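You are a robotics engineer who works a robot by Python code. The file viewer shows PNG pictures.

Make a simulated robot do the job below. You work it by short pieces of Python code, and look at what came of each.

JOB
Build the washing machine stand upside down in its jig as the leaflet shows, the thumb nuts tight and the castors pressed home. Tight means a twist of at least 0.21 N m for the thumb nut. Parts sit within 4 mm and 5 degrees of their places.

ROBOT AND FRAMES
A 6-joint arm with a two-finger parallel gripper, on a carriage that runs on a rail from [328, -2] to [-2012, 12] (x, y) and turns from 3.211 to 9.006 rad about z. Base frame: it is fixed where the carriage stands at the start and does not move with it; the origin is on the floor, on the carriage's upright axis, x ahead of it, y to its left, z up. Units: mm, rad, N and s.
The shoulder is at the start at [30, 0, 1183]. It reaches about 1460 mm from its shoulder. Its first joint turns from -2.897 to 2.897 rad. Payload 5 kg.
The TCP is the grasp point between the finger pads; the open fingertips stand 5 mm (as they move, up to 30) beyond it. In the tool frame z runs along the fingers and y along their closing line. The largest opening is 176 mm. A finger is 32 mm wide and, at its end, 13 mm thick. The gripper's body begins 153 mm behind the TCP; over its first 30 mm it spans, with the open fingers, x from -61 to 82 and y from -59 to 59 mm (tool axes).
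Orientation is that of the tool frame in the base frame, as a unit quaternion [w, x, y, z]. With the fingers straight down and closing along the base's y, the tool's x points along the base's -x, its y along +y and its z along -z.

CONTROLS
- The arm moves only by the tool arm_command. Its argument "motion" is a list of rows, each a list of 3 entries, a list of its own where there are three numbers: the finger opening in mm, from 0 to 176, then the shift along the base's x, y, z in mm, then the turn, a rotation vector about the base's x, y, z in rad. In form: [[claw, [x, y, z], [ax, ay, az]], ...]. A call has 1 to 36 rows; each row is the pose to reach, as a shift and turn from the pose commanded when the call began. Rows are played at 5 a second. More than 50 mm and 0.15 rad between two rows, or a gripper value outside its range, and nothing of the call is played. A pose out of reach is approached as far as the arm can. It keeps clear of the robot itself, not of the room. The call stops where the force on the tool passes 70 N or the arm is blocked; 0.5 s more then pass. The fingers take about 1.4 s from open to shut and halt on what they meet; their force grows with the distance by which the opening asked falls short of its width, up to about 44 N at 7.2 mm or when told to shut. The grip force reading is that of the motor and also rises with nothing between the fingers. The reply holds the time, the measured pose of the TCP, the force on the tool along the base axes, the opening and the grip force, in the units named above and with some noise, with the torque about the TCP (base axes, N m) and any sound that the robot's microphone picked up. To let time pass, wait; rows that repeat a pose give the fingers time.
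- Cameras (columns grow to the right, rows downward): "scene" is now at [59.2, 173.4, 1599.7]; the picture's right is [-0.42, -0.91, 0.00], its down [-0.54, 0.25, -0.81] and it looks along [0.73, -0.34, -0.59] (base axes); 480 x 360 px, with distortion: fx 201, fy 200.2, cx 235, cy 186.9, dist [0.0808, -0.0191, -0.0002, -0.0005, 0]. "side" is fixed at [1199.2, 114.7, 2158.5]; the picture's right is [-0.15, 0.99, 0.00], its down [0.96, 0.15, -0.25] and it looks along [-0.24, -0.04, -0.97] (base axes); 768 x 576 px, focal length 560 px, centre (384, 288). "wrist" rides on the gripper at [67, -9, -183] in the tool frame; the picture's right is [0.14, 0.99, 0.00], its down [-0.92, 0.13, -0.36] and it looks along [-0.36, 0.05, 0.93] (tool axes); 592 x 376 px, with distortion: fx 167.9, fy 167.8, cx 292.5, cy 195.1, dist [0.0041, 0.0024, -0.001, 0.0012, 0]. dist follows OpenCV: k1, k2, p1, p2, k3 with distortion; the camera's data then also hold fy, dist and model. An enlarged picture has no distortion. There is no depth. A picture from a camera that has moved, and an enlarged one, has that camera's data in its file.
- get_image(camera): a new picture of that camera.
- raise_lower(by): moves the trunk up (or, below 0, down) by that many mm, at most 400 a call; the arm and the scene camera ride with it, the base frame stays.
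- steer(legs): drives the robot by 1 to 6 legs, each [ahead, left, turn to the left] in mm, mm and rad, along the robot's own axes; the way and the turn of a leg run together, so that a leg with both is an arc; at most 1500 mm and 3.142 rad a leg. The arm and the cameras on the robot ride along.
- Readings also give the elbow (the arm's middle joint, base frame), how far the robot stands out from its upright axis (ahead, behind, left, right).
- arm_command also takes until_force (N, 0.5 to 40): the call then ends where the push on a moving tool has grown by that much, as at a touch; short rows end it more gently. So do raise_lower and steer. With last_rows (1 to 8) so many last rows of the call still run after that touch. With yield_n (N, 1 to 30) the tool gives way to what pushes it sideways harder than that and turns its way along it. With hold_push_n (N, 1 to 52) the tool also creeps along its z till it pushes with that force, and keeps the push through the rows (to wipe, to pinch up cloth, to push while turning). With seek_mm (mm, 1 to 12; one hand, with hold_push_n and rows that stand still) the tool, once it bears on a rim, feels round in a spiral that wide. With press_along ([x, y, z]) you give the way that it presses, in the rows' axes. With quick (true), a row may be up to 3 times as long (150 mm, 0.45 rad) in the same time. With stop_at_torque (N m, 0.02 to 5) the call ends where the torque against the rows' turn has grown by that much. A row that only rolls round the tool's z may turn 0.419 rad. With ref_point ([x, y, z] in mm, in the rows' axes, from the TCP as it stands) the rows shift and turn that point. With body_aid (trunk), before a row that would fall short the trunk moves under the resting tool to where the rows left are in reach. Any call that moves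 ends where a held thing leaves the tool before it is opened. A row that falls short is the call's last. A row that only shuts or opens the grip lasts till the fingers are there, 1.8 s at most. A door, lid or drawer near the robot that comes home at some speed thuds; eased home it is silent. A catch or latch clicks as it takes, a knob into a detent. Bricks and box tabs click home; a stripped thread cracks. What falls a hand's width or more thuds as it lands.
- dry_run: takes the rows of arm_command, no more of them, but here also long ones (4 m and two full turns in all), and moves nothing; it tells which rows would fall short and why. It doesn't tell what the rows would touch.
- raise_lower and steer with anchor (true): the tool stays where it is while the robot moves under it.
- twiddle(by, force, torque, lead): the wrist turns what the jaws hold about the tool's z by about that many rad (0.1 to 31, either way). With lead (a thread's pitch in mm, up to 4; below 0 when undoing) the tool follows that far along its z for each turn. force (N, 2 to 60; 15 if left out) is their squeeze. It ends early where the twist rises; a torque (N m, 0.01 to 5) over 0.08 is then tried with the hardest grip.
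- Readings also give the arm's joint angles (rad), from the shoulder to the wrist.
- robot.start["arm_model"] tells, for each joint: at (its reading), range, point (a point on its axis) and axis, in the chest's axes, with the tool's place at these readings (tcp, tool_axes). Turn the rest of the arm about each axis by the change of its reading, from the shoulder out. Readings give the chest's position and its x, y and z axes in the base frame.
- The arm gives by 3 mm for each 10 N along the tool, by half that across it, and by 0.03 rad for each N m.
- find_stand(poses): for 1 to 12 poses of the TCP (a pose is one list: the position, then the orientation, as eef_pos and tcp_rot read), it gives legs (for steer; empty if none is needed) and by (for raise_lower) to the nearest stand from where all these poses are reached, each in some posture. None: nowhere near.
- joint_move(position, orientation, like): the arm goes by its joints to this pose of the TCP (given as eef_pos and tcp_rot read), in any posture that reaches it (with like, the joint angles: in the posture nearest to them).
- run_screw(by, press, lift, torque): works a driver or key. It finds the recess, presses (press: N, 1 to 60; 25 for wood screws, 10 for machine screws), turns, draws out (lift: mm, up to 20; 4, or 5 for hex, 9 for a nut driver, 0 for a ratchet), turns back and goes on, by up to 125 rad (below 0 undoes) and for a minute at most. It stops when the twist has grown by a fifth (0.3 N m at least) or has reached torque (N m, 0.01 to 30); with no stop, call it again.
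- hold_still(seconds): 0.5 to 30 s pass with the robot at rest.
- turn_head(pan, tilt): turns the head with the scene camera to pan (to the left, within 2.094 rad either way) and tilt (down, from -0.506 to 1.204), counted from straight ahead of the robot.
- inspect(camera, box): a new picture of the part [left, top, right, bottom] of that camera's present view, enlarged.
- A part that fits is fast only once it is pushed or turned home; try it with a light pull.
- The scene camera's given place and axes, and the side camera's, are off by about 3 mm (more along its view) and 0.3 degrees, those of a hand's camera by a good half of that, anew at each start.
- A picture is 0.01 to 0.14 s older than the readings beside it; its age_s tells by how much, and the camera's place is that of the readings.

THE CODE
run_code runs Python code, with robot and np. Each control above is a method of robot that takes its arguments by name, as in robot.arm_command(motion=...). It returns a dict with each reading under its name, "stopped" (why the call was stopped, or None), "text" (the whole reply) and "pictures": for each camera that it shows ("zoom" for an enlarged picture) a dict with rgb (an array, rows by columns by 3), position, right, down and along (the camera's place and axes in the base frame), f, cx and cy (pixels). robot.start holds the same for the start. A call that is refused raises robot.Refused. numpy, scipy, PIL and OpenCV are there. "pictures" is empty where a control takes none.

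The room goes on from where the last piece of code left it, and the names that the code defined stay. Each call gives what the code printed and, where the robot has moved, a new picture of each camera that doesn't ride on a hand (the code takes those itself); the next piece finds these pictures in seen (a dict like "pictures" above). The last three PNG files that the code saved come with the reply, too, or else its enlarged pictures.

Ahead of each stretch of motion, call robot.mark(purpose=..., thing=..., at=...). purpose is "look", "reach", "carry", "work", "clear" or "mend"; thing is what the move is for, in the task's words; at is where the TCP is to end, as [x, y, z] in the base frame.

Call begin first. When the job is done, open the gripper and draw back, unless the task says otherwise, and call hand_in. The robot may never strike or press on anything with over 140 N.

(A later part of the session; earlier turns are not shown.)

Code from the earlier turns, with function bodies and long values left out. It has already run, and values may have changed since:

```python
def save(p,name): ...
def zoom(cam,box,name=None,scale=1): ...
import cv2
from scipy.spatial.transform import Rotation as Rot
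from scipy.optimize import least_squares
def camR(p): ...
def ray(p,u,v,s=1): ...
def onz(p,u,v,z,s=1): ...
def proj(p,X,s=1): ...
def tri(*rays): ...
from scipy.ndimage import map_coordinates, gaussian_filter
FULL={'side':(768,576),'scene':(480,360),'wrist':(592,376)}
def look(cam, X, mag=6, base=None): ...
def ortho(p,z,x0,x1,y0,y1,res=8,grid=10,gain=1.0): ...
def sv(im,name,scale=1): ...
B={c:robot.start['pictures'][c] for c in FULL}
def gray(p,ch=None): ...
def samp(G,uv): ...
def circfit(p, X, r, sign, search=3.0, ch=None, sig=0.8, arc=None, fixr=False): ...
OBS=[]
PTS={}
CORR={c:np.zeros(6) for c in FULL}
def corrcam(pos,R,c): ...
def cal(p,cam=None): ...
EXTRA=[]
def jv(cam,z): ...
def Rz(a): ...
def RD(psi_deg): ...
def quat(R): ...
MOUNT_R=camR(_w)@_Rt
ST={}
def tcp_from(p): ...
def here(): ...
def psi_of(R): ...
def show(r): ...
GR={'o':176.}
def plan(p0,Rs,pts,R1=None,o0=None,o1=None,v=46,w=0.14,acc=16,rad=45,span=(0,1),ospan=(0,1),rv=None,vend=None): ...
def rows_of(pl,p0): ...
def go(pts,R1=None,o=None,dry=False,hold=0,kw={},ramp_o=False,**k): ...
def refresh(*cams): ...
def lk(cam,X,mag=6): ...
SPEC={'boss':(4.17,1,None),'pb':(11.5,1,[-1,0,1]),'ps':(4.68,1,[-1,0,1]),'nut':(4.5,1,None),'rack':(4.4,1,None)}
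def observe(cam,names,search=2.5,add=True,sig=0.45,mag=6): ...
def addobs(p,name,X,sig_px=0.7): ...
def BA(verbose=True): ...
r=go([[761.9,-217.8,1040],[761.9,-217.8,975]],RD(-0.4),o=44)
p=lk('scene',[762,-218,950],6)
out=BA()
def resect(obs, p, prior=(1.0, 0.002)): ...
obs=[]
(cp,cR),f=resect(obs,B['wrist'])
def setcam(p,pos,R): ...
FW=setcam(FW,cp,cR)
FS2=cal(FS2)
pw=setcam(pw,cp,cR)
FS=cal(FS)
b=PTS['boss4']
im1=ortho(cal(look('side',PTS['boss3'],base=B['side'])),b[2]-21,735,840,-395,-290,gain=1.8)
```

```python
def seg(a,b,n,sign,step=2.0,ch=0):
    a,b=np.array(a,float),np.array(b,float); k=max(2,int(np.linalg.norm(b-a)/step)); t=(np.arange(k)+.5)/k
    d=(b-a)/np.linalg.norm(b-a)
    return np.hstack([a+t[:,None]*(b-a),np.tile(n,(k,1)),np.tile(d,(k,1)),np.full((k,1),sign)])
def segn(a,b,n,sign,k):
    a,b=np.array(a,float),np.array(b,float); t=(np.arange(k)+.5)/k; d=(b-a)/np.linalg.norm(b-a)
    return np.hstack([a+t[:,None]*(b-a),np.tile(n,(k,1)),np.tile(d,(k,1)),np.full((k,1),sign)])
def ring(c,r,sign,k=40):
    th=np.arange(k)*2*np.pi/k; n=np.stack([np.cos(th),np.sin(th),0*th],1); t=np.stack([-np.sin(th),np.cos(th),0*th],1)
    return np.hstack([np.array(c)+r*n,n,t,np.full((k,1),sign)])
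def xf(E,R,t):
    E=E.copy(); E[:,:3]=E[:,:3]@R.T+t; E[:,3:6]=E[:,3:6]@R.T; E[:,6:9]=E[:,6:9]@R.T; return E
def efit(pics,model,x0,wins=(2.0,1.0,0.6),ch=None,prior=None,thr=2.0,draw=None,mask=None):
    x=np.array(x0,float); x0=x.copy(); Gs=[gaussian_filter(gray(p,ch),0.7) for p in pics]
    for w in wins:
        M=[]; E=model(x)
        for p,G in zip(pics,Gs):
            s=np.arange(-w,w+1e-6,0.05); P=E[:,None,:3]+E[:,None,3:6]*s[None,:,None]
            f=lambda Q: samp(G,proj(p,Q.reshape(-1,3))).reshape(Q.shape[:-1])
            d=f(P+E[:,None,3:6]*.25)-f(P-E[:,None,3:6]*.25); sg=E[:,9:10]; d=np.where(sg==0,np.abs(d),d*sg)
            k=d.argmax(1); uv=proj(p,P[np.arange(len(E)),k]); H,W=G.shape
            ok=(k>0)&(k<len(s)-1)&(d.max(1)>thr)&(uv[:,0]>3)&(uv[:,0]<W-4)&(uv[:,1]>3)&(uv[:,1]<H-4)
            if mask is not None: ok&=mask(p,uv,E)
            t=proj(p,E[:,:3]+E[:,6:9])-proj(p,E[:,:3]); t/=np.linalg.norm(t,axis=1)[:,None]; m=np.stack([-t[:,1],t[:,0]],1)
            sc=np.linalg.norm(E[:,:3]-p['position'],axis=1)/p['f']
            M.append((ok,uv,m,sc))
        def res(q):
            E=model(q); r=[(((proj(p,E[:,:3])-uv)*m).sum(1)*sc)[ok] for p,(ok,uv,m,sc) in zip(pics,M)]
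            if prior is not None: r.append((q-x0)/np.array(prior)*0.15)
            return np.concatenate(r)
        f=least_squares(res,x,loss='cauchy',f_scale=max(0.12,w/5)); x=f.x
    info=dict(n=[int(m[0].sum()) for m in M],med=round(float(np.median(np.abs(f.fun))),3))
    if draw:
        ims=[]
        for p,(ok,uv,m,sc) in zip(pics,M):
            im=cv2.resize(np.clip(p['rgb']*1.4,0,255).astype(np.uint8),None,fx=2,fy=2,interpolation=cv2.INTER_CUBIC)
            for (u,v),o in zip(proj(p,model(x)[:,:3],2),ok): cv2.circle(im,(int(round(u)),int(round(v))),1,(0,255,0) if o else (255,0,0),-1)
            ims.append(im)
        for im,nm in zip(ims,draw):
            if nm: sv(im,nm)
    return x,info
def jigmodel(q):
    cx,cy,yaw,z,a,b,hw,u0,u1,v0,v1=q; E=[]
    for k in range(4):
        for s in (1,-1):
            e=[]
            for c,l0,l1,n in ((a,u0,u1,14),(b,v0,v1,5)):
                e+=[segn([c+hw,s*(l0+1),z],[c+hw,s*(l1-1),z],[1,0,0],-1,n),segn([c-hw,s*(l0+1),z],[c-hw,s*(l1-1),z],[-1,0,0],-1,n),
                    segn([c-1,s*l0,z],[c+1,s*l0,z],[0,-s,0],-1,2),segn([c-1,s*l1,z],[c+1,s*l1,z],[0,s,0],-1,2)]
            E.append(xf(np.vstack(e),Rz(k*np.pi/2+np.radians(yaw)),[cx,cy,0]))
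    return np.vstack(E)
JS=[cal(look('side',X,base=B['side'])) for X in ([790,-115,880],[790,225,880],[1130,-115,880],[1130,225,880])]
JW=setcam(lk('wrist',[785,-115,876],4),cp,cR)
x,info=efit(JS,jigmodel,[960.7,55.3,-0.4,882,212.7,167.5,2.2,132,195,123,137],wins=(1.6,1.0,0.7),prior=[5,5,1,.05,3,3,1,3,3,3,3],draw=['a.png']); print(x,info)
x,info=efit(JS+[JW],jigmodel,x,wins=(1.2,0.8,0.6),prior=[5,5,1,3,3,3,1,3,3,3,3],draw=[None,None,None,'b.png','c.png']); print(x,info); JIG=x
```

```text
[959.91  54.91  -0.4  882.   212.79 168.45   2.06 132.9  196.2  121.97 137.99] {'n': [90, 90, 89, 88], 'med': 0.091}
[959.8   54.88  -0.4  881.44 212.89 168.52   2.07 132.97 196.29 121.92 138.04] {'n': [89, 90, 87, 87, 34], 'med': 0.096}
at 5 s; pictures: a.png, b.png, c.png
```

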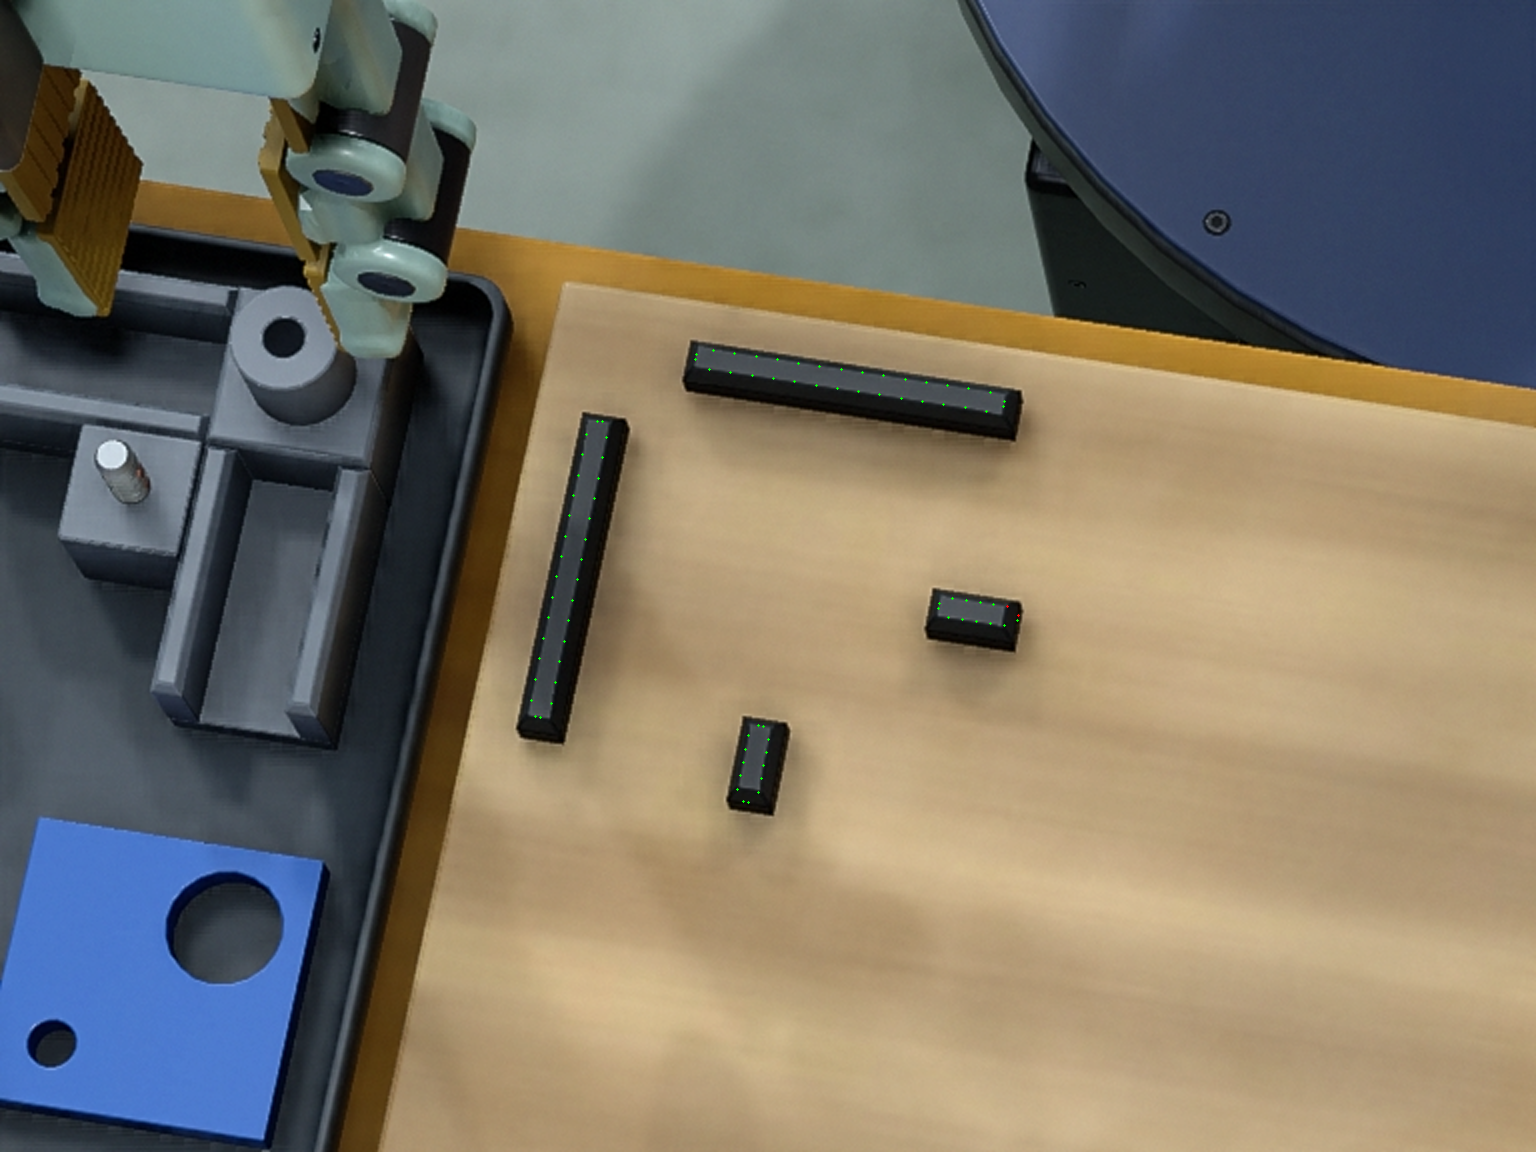

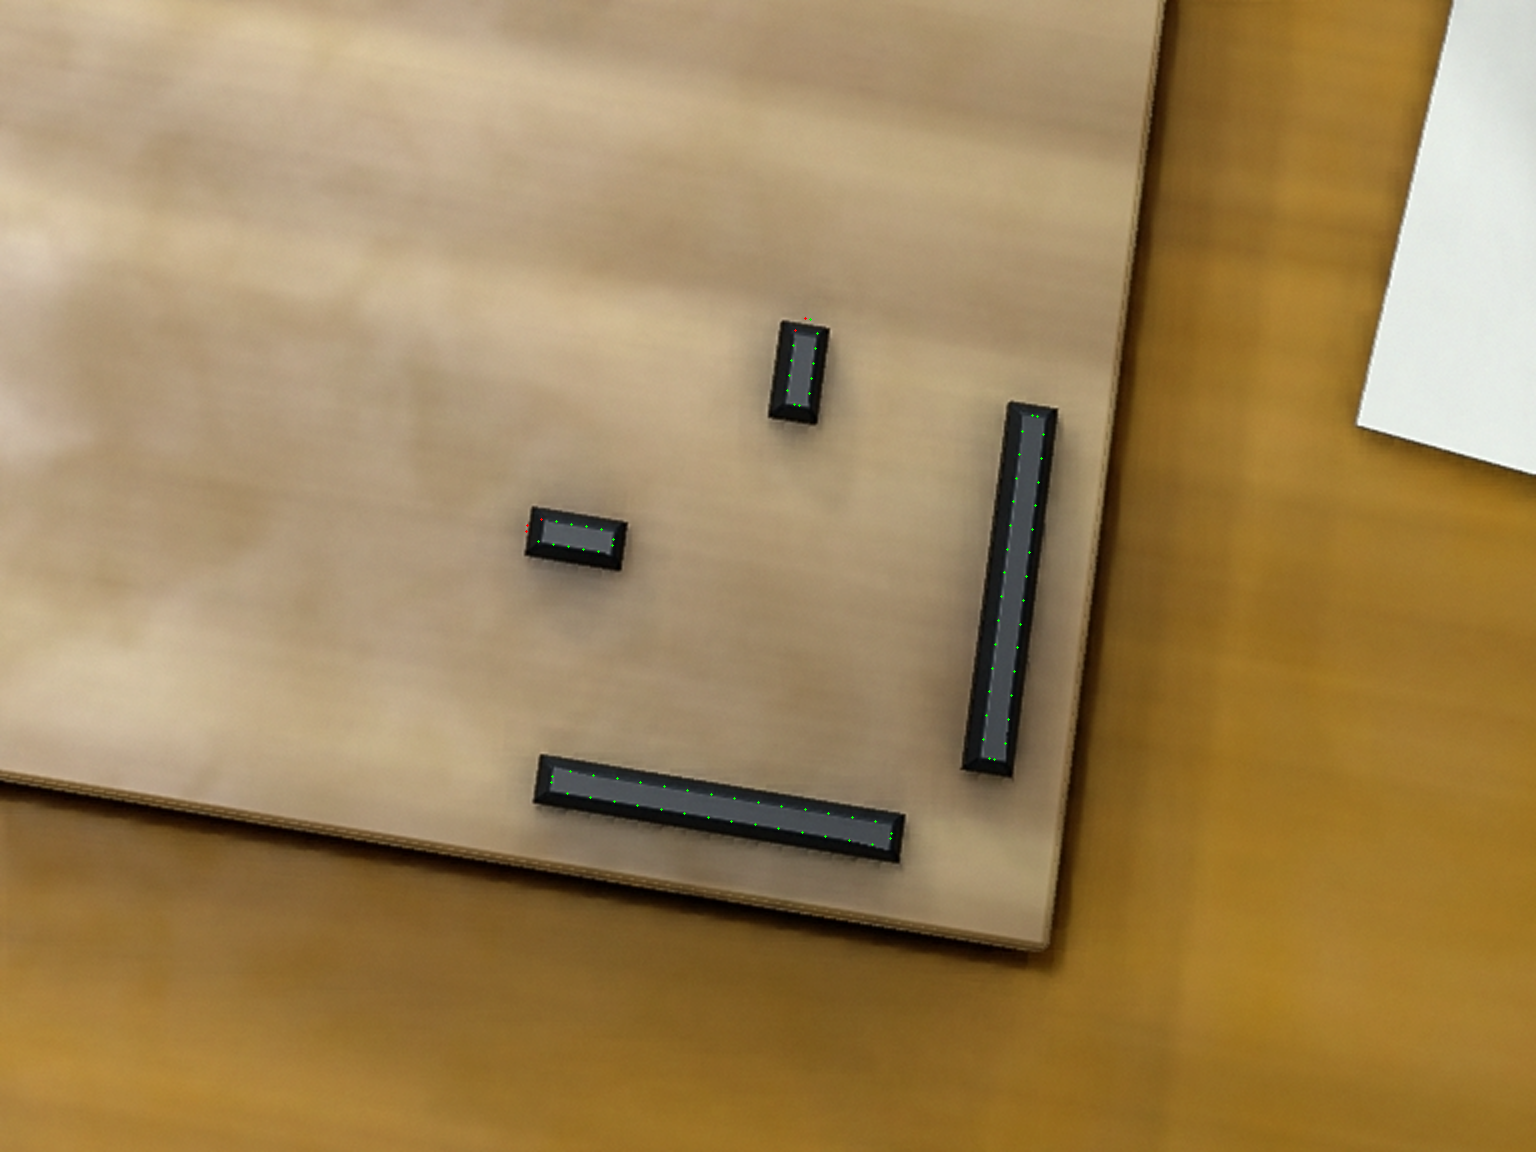

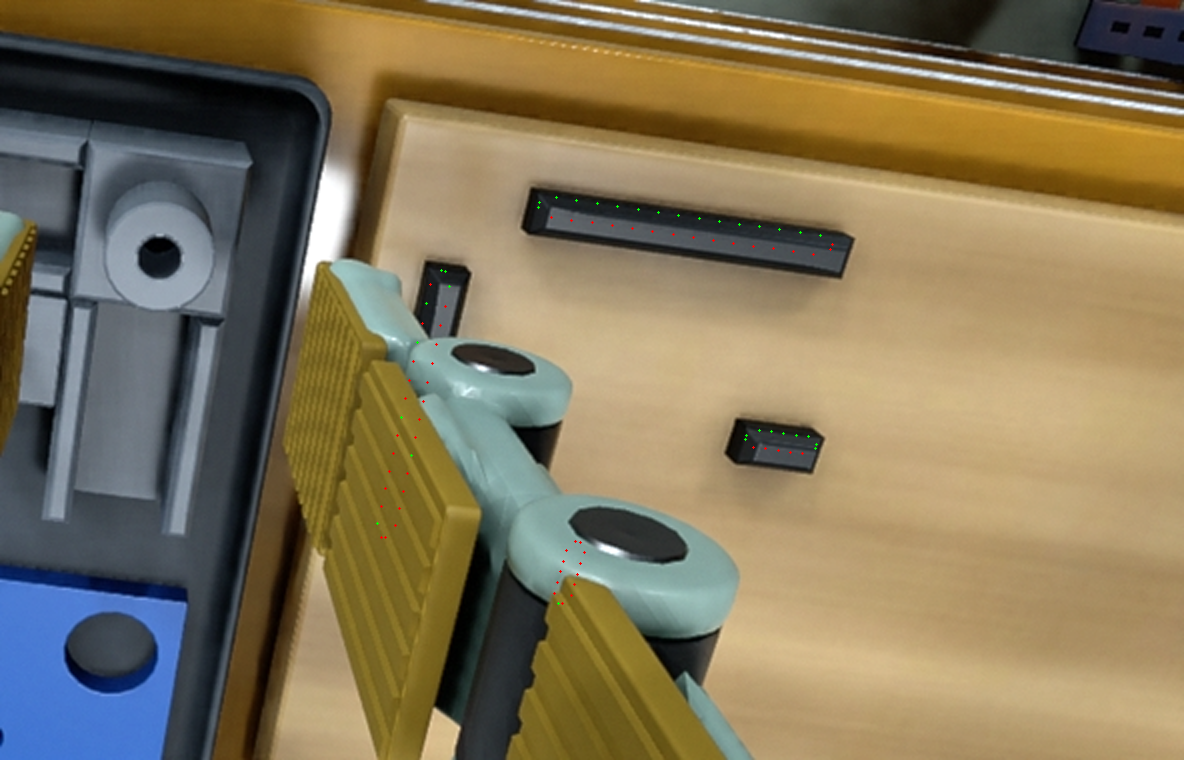

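```python
x,info=efit(JS+[JW],jigmodel,[960.6,55.1,-0.4,885,212.3,168,2.07,132.6,195.7,124.5,137.7],wins=(1.4,0.9,0.6),prior=[5,5,1,3,3,3,1,3,3,3,3],draw=[None,None,None,None,'c.png']); print(x,info); JIG=x
def tubemodel(q):
    cx,cy,yaw,z,hl,hw=q
    E=np.vstack([segn([hw,-hl+8,0],[hw,hl-8,0],[1,0,0],-1,60),segn([-hw,-hl+8,0],[-hw,hl-8,0],[-1,0,0],-1,60),segn([-6,hl,0],[6,hl,0],[0,1,0],-1,14),segn([-6,-hl,0],[6,-hl,0],[0,-1,0],-1,14)])
    return xf(E,Rz(np.radians(yaw)),[cx,cy,z])
TUBE={}
for k,g in {1:[964.5,-395,-0.4],2:[1009.5,-395,-0.4],3:[1099.5,-395,-0.4],4:[1241.5,-361,3.7]}.items():
    ps=[lk('side',[g[0],g[1]+d,877],5) for d in (-110,110)]
    x,info=efit(ps,tubemodel,g+[877.3 if k<4 else 875,169,9.5],wins=(3,1.5,0.8),prior=[9,9,3,.01,3,1],thr=8,draw=['a.png','b.png'] if k==4 else None); print(k,x,info); TUBE[k]=x
```

```text
[960.71  55.09  -0.4  886.15 212.1  167.91   2.05 132.47 195.54 124.47 137.53] {'n': [92, 92, 92, 92, 57], 'med': 0.06}
1 [ 964.75 -394.56   -0.41  877.3   169.17    9.85] {'n': [101, 103], 'med': 0.127}
2 [1009.72 -394.87   -0.4   877.3   169.18    9.86] {'n': [100, 102], 'med': 0.106}
3 [1099.58 -395.48   -0.41  877.3   169.25    9.85] {'n': [99, 101], 'med': 0.11}
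4 [1241.56 -361.84    3.78  875.    168.89    9.97] {'n': [97, 99], 'med': 0.103}
at 5 s; pictures: c.png, a.png, b.png
```

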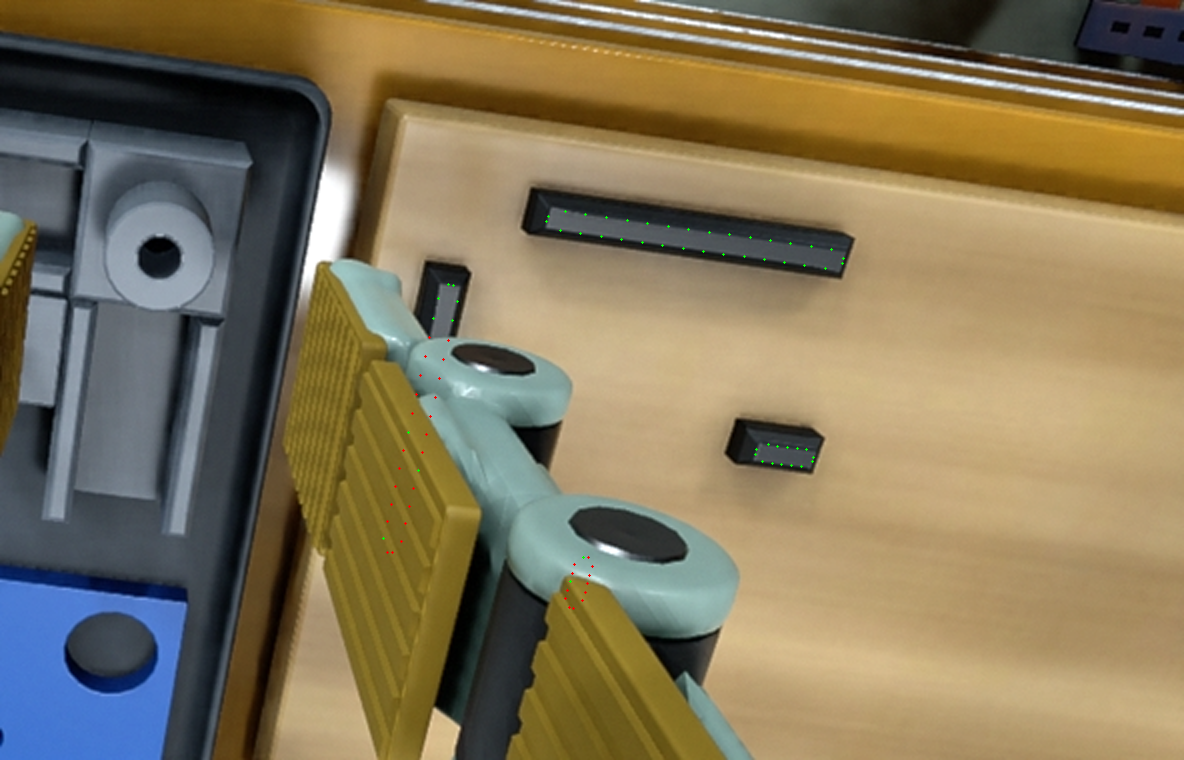

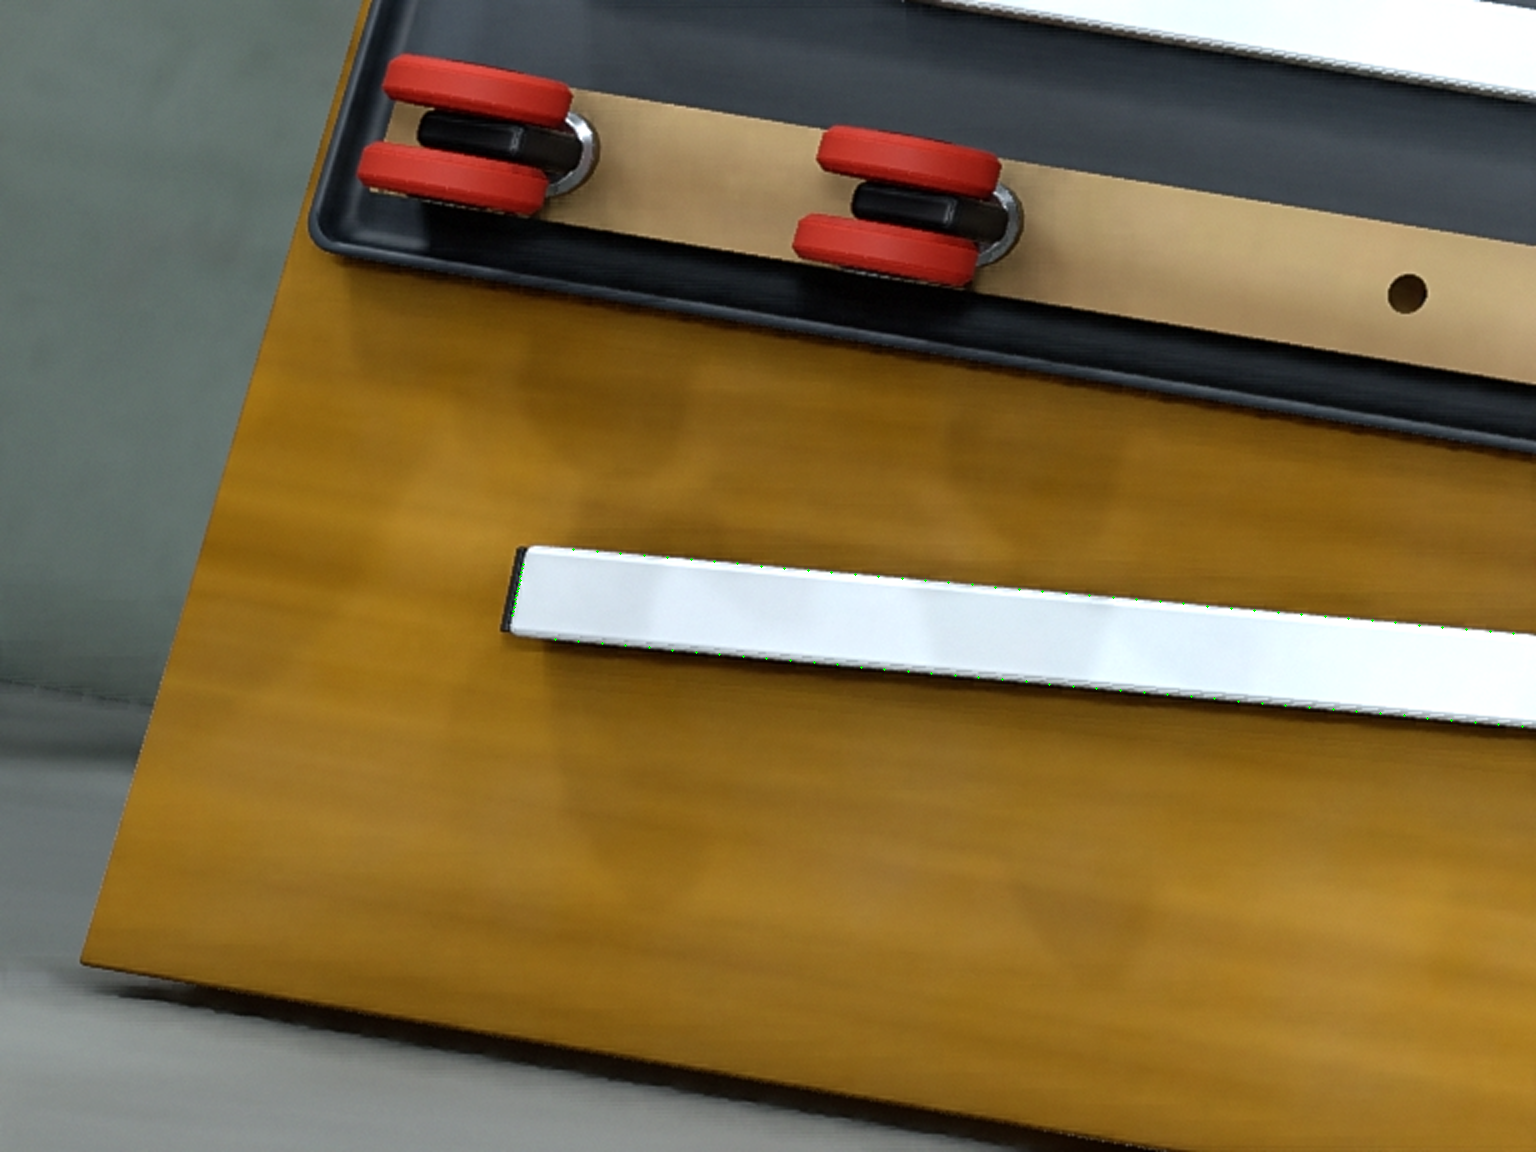

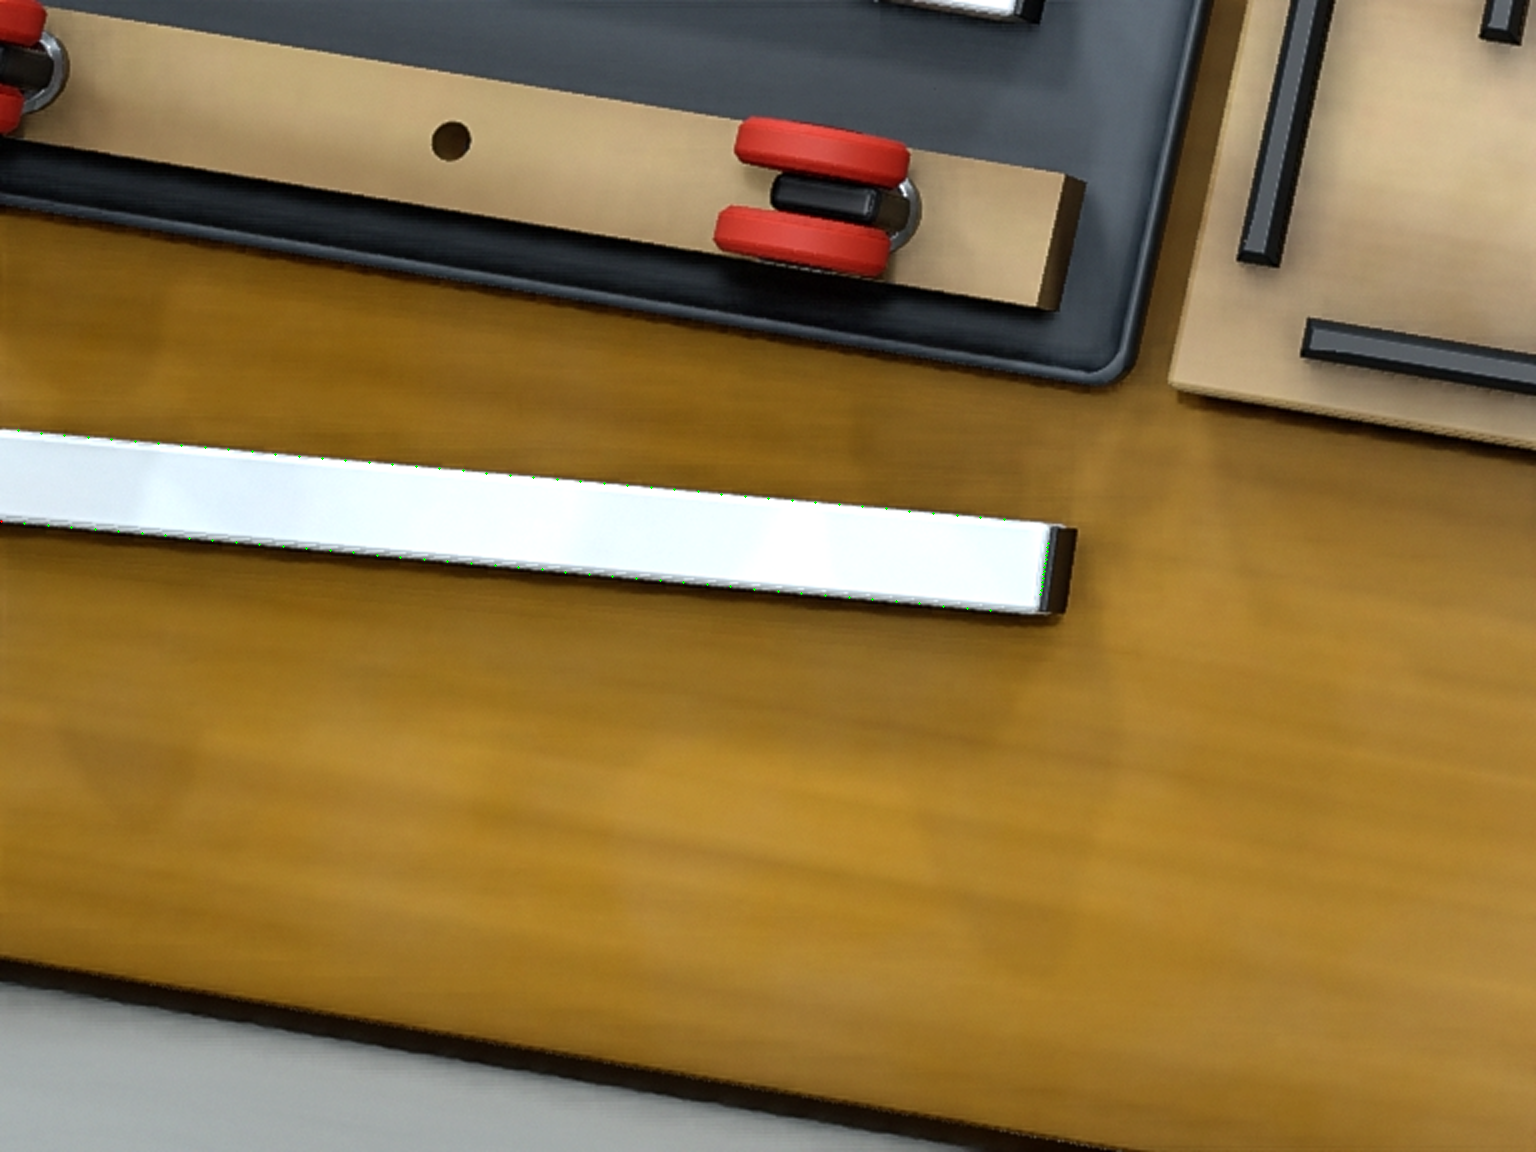

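```python
def cornerE(d):
    zt,b0,b1,w0,w1,u1,ro,ri=d
    E=[ring([0,0,0],ro,-1,36),ring([0,0,0],ri,1,24)]
    e=[segn([b1,-b0-2,zt],[b1,-b1+2,zt],[1,0,0],-1,10),segn([b0,-b0-2,zt],[b0,-b1+2,zt],[-1,0,0],-1,6)]
    for s in (1,-1):
        e+=[segn([22,s*w1,zt],[u1-3,s*w1,zt],[0,s,0],-1,14),segn([22,s*w0,zt],[u1-3,s*w0,zt],[0,-s,0],-1,14),segn([u1,s*(w0+.8),zt],[u1,s*(w1-.8),zt],[1,0,0],-1,2)]
    e=np.vstack(e); Mi=np.array([[0,-1,0],[-1,0,0],[0,0,1.]])
    return np.vstack(E+[e,xf(e,Mi,np.zeros(3))])
def cm(q): return xf(cornerE(q[4:]),Rz(np.radians(q[3])),q[:3])
b=PTS['boss3']
ps=[lk('side',b+[25,-25,-20]),setcam(lk('wrist',b+[25,-25,-20],4),cp,cR)]
x,info=efit(ps,cm,list(b)+[-0.4,-21,17.3,41.6,12.3,16.2,68.5,11,4.2],wins=(1.0,0.7,0.5),prior=[1,1,1,1,2,1,1,1,1,2,1,1],thr=3,draw=['a.png','b.png']); print(x,info); CD=x[4:]; CE=cornerE(CD)
def stud_fit(ps,X):
    return efit(ps,lambda q:ring(q[:3],q[3],-1,30),list(X)+[3.1],wins=(1.2,.6,.4),thr=3)
print(stud_fit(ps,b+Rz(-.007)@[29.4,-29.4,-1.3])[0]-np.r_[b,0])
```

```text
[ 760.93 -317.58  903.32   -0.57  -20.51   17.12   41.59   11.97   15.77   68.76   10.91    4.21] {'n': [201, 190], 'med': 0.105}
[ 28.94 -29.13  -1.27   2.99]
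at 5 s; pictures: a.png, b.png
```

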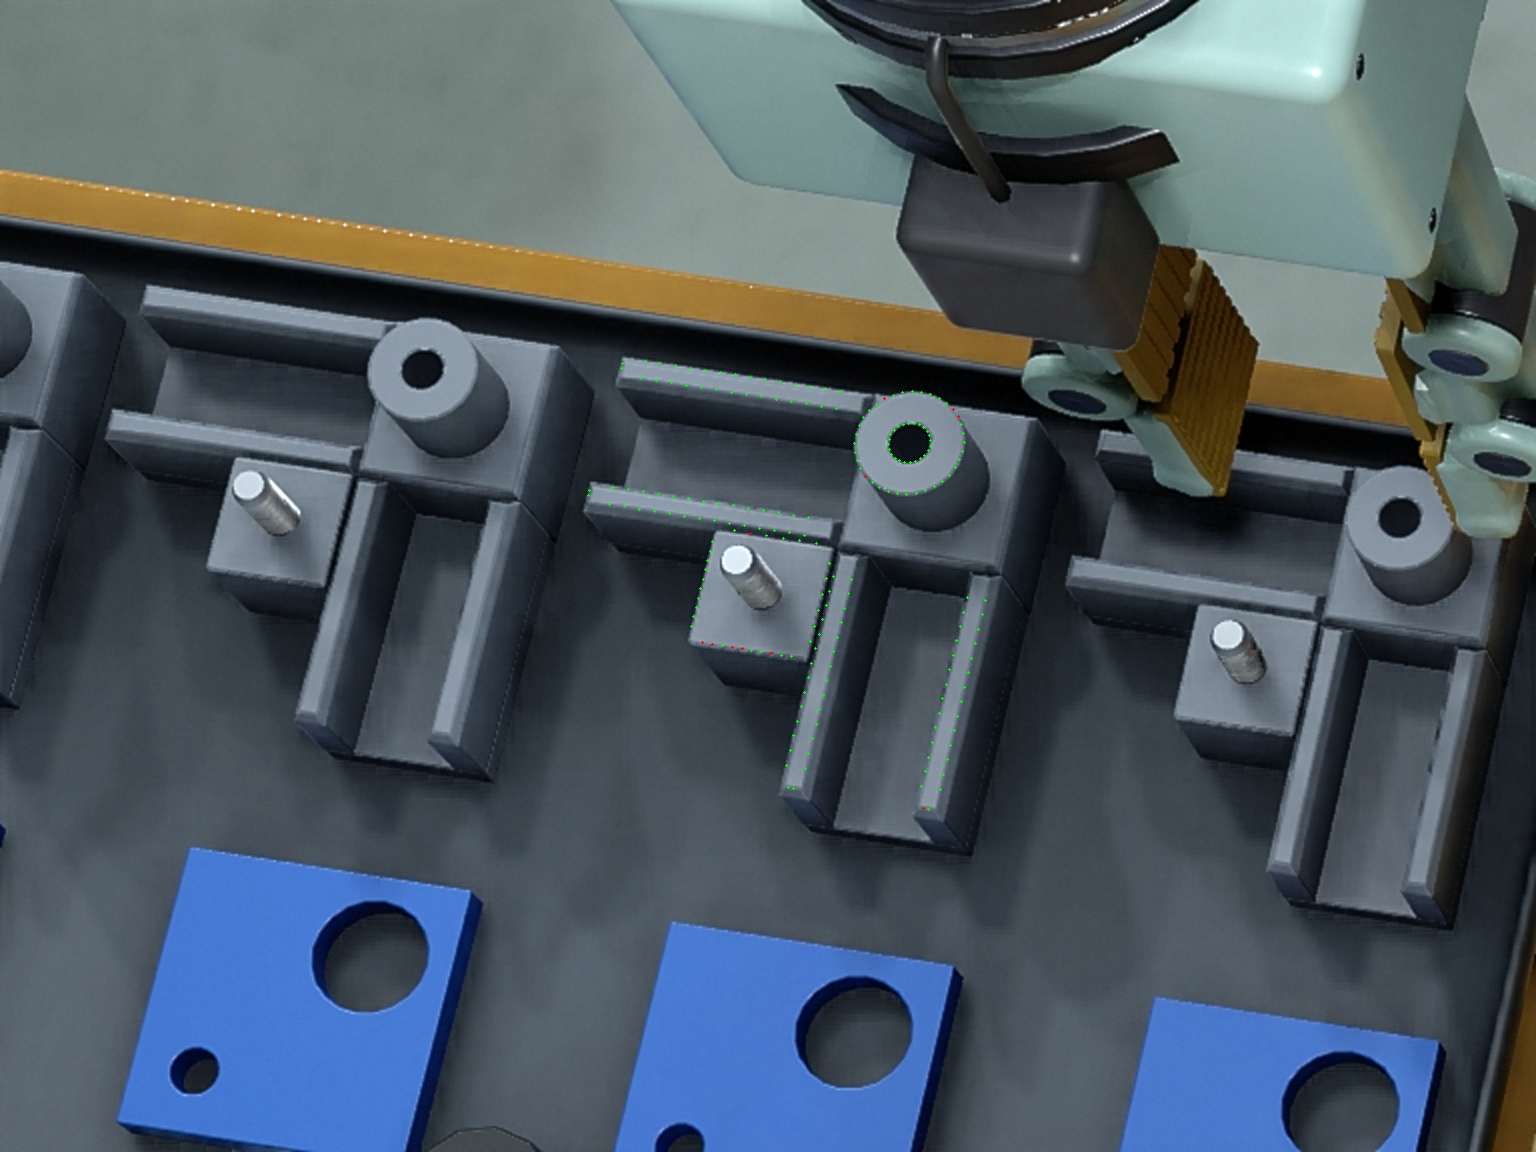

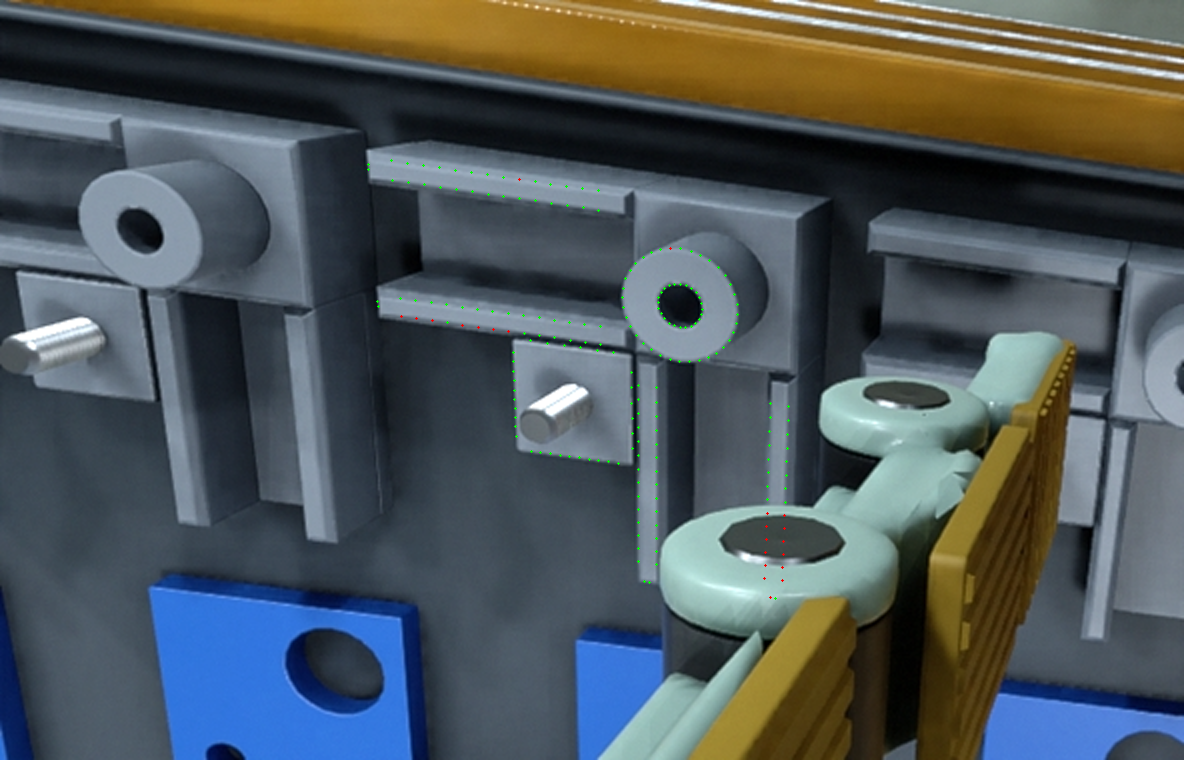

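```python
MR=Rot.from_rotvec(CORR['wrist'][3:]).as_matrix()@MOUNT_R
TCPC=np.array([1.17,-11.98,218.9])-MR@np.array([0,0,25.7])
CUR={'R':cR.T@MR,'p':cp+cR.T@TCPC}
print(CUR['p'],np.degrees(Rot.from_matrix(CUR['R']@RD(-.4).T).as_rotvec()))
def wcam():
    R=MR@CUR['R'].T; return CUR['p']-R.T@TCPC,R
def wk(X,mag=4):
    b=setcam(B['wrist'],*wcam()); p=look('wrist',X,mag,base=b); return setcam(p,*wcam())
def readpose():
    refresh('wrist'); c=cal(B['wrist']); R=camR(c); return c['position']+R.T@TCPC,R.T@MR
def rerr(Ra,Rb): return np.degrees(Rot.from_matrix(Ra@Rb.T).as_rotvec())
def go(pts,R1=None,o=None,dry=False,hold=0,kw={},ramp_o=False,pre=[],**k):
    p0,Rs=CUR['p'],CUR['R']; o=GR['o'] if o is None else o
    pl=plan(p0,Rs,pts,R1,GR['o'] if ramp_o else None,o,**k); rows=pre+rows_of(pl,p0); rows+=[rows[-1]]*hold
    if dry:
        print(len(rows),robot.dry_run(motion=rows[:36])['text']); return
    assert len(rows)<=36,len(rows)
    r=robot.arm_command(motion=rows,**kw); GR['o']=o; show(r)
    pr,Rr=readpose(); CUR['p']=np.array(pts[-1],float); CUR['R']=Rs if R1 is None else R1
    print('   rows',len(rows),'read-aim',pr-CUR['p'],rerr(Rr,CUR['R']))
    if r['stopped'] or np.linalg.norm(pr-CUR['p'])>5: CUR['p']=pr; print('   CUR from readings',pr)
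    return r
def grip(o,n=1):
    r=robot.arm_command(motion=[[o,[0,0,0],[0,0,0]]]*n); GR['o']=o; show(r); refresh('wrist'); return r
b=PTS['boss4']
go([[b[0],b[1],912.5]],RD(-0.4),o=38,v=30,acc=10)
grip(13)
refresh()
pW=wk(b+[15,-15,-10],4); sv(pW['rgb'],'a.png',2)
pS=lk('scene',b+[0,0,0],6); sv(pS['rgb'],'b.png',2.5)
```

```text
[ 762.93 -216.73  976.25] [0.2  0.17 0.24]
t 6.1 pos [759.1, -217.8, 911.3] psi -0.7 z [0.004, -0.0, -1.0] F [0.4, -0.3, -0.4] T [0.01, -0.03, 0.0] open 38.7 grip 0.1 stopped None
   | joints allow a turn about the tool's z of: [3.491, -2.618]
   rows 5 read-aim [-1.63  1.62 -0.57] [ 0.1  -0.26 -0.21]
t 7.3 pos [759.6, -217.5, 911.4] psi -0.7 z [0.004, -0.0, -1.0] F [0.4, -0.2, -0.9] T [-0.01, -0.03, 0.05] open 22.2 grip 42.9 stopped None
   | mean force: [-0.16, 0.05, 0.16]
   | joints allow a turn about the tool's z of: [3.491, -2.618]
at 7 s; pictures: scene, side, a.png, b.png
```

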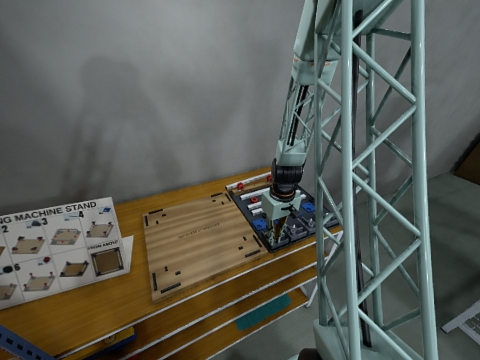

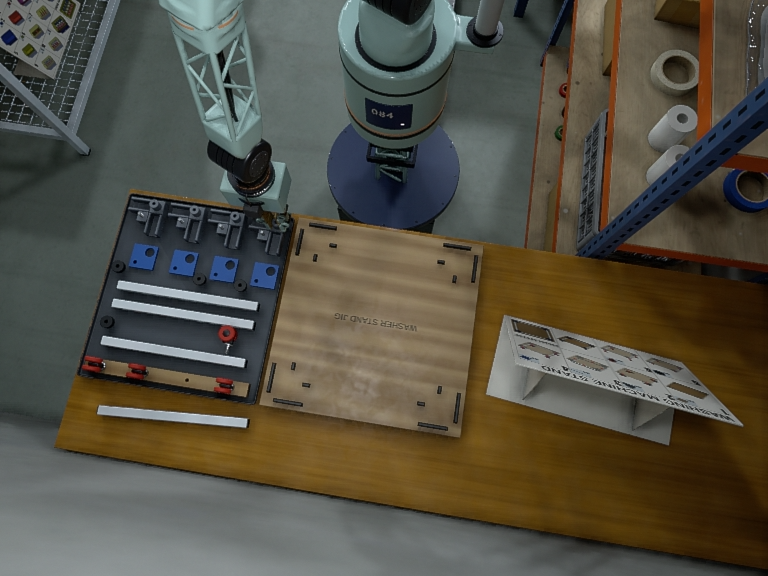

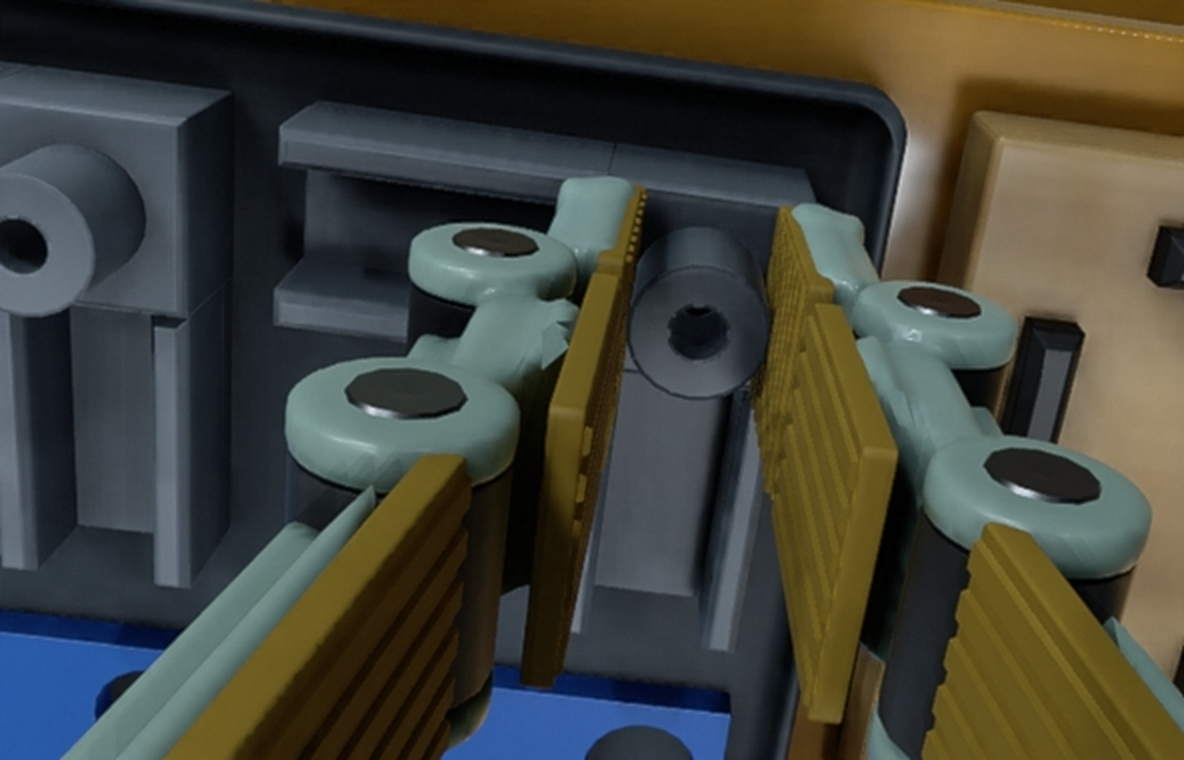

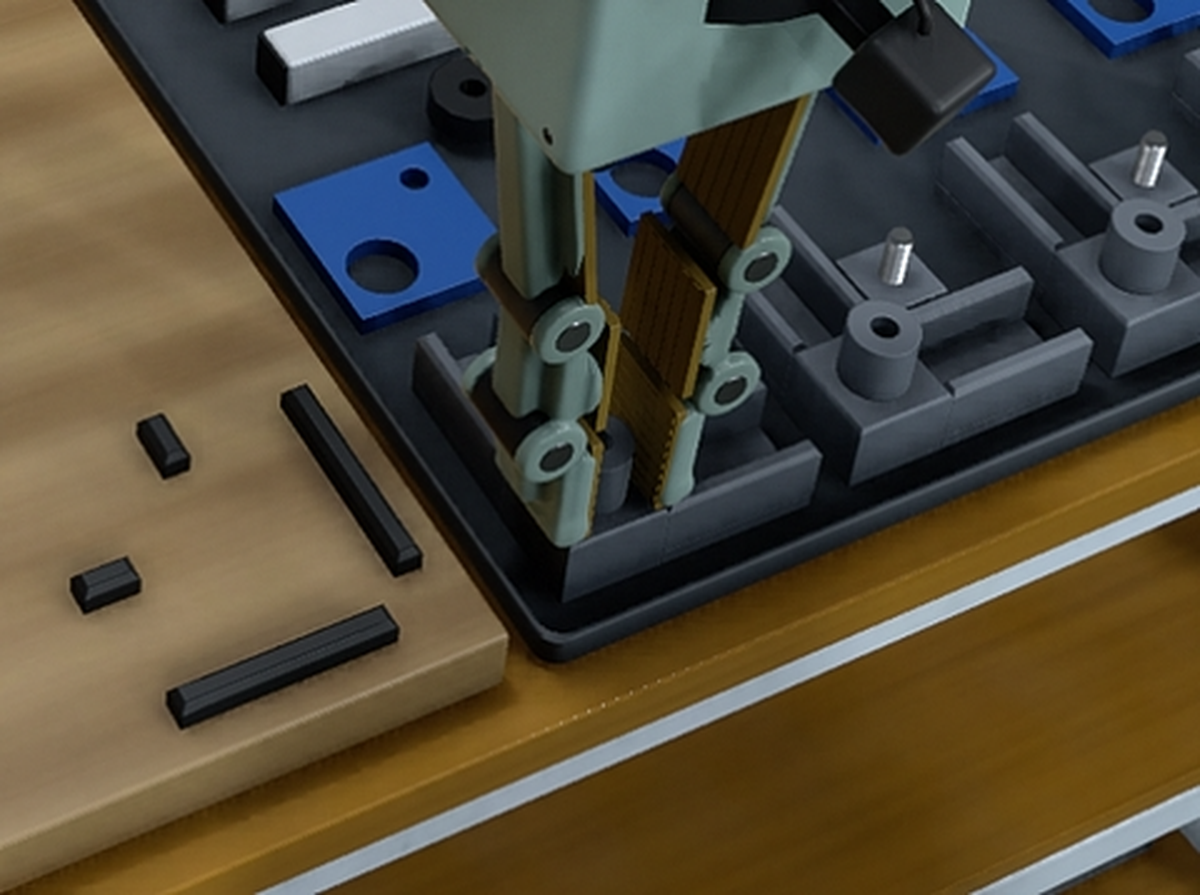

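```python
JC=np.array([JIG[0],JIG[1],0]); JR=Rz(np.radians(JIG[2]))
ROT={'NL':0,'NR':90,'FR':180,'FL':-90}
def jigpt(k,loc):  # point in a pocket's frame (tray orientation: arms +x, -y), z absolute
    return JC+JR@Rz(np.radians(ROT[k]))@(np.array([-190,190,0.])+np.array(loc,float))
JE=jigmodel(JIG)
def fences(k):
    c=jigpt(k,[25,-25,886]); return JE[np.linalg.norm(JE[:,:3]-c,axis=1)<90]
def cornerW(b,yaw): return xf(CE,Rz(np.radians(yaw)),b)
def fingermask(p,uv,E):
    a=cv2.GaussianBlur(p['rgb'],(0,0),1.2).astype(float); r,g,b=a[...,0],a[...,1],a[...,2]
    m=((g>r*1.14+2)&(g>b*0.98))|((b<0.42*g)&(g>0.72*r)&(g>12))
    m=cv2.dilate(m.astype(np.uint8),np.ones((7,7),np.uint8)); H,W=m.shape
    return m[np.clip(uv[:,1].astype(int),0,H-1),np.clip(uv[:,0].astype(int),0,W-1)]==0
def relocate(models,mag=4,draw=None,wins=(2.5,1.2,0.6),from_read=True,quiet=False):
    if from_read:
        aim=dict(CUR); CUR['p'],CUR['R']=readpose()
    else: aim=dict(CUR)
    rd=dict(CUR); c0,_=wcam(); W,H=FULL['wrist']; ms=[]
    for m in models:
        uv=proj(setcam(B['wrist'],*wcam()),m[:,:3].mean(0))[0]
        if 10<uv[0]<W-10 and 5<uv[1]<H-75: ms.append(m)
    E=np.vstack(ms); ps=[wk(m[:,:3].mean(0),mag) for m in ms]; c0=CUR['p'].copy()
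    def mod(q):
        R=Rot.from_rotvec(np.radians(q[3:])).as_matrix(); return xf(E,R,c0-R@c0+q[:3])
    x,info=efit(ps,mod,np.zeros(6),wins=wins,prior=[.6,.6,.6,.06,.06,.06],thr=3,mask=fingermask,draw=draw)
    R=Rot.from_rotvec(np.radians(x[3:])).as_matrix()
    CUR['p']=c0-R.T@x[:3]; CUR['R']=R.T@CUR['R']
    print('located',CUR['p'],'-aim',CUR['p']-aim['p'],rerr(CUR['R'],aim['R']),'-read',CUR['p']-rd['p'],rerr(CUR['R'],rd['R']),info)
def held(E,Rw,tw,mag=4,draw=None,wins=(2,1,.6),prior=[2,2,.5,.4,.4,1.5],ch=None,thr=3):
    # refine the world pose (Rw,tw) of model E from the hand camera; returns pose in the tool frame
    p=wk((xf(E,Rw,tw)[:,:3]).mean(0),mag)
    mod=lambda q: xf(E,Rot.from_rotvec(np.radians(q[3:])).as_matrix()@Rw,tw+q[:3])
    x,info=efit([p],mod,np.zeros(6),wins=wins,prior=prior,thr=thr,mask=fingermask,draw=draw,ch=ch)
    R=Rot.from_rotvec(np.radians(x[3:])).as_matrix()@Rw; t=tw+x[:3]
    print('held: change',x,info,'world',t,'yaw %.2f'%np.degrees(np.arctan2(R[1,0],R[0,0])),'tool',CUR['R'].T@(t-CUR['p']))
    return CUR['R'].T@R,CUR['R'].T@(t-CUR['p'])
def plateE(): 
    return np.vstack([ring([0,0,0],11.55,1,36),ring([29.05,-29.05,0],4.7,1,20)])
TRAYC={i:cornerW(PTS['boss%d'%i],-0.4) for i in (1,2,3,4)}
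relocate([TRAYC[3],TRAYC[2],fences('NR')],draw=['a.png',None,'b.png'])
HR,HT=held(CE,Rz(-.007),PTS['boss4'],draw=['c.png'])
for nm,rs in [('R near',[ray(setcam(pW,*wcam()),646,189,2),ray(pS,657,508,2.5)])]:
    X,e=tri(*rs); print(nm,X,e,'tool',CUR['R'].T@(X-CUR['p']))
```

```text
located [ 760.87 -215.97  911.85] -aim [-0.87  1.54 -0.65] [-0.01 -0.31 -0.28] -read [ 0.36 -0.4  -0.21] [-0.12 -0.02 -0.05] {'n': [271, 256, 64], 'med': 0.122}
held: change [-0.3   1.31  1.73 -0.31  0.69 -0.57] {'n': [91], 'med': 0.119} world [ 761.44 -216.2   905.01] yaw -0.97 tool [-0.53 -0.22  6.85]
R near [ 744.35 -226.97  887.65] [0.6, 0.6] tool [ 16.52 -11.19  24.12]
at 7 s; pictures: a.png, b.png, c.png
```

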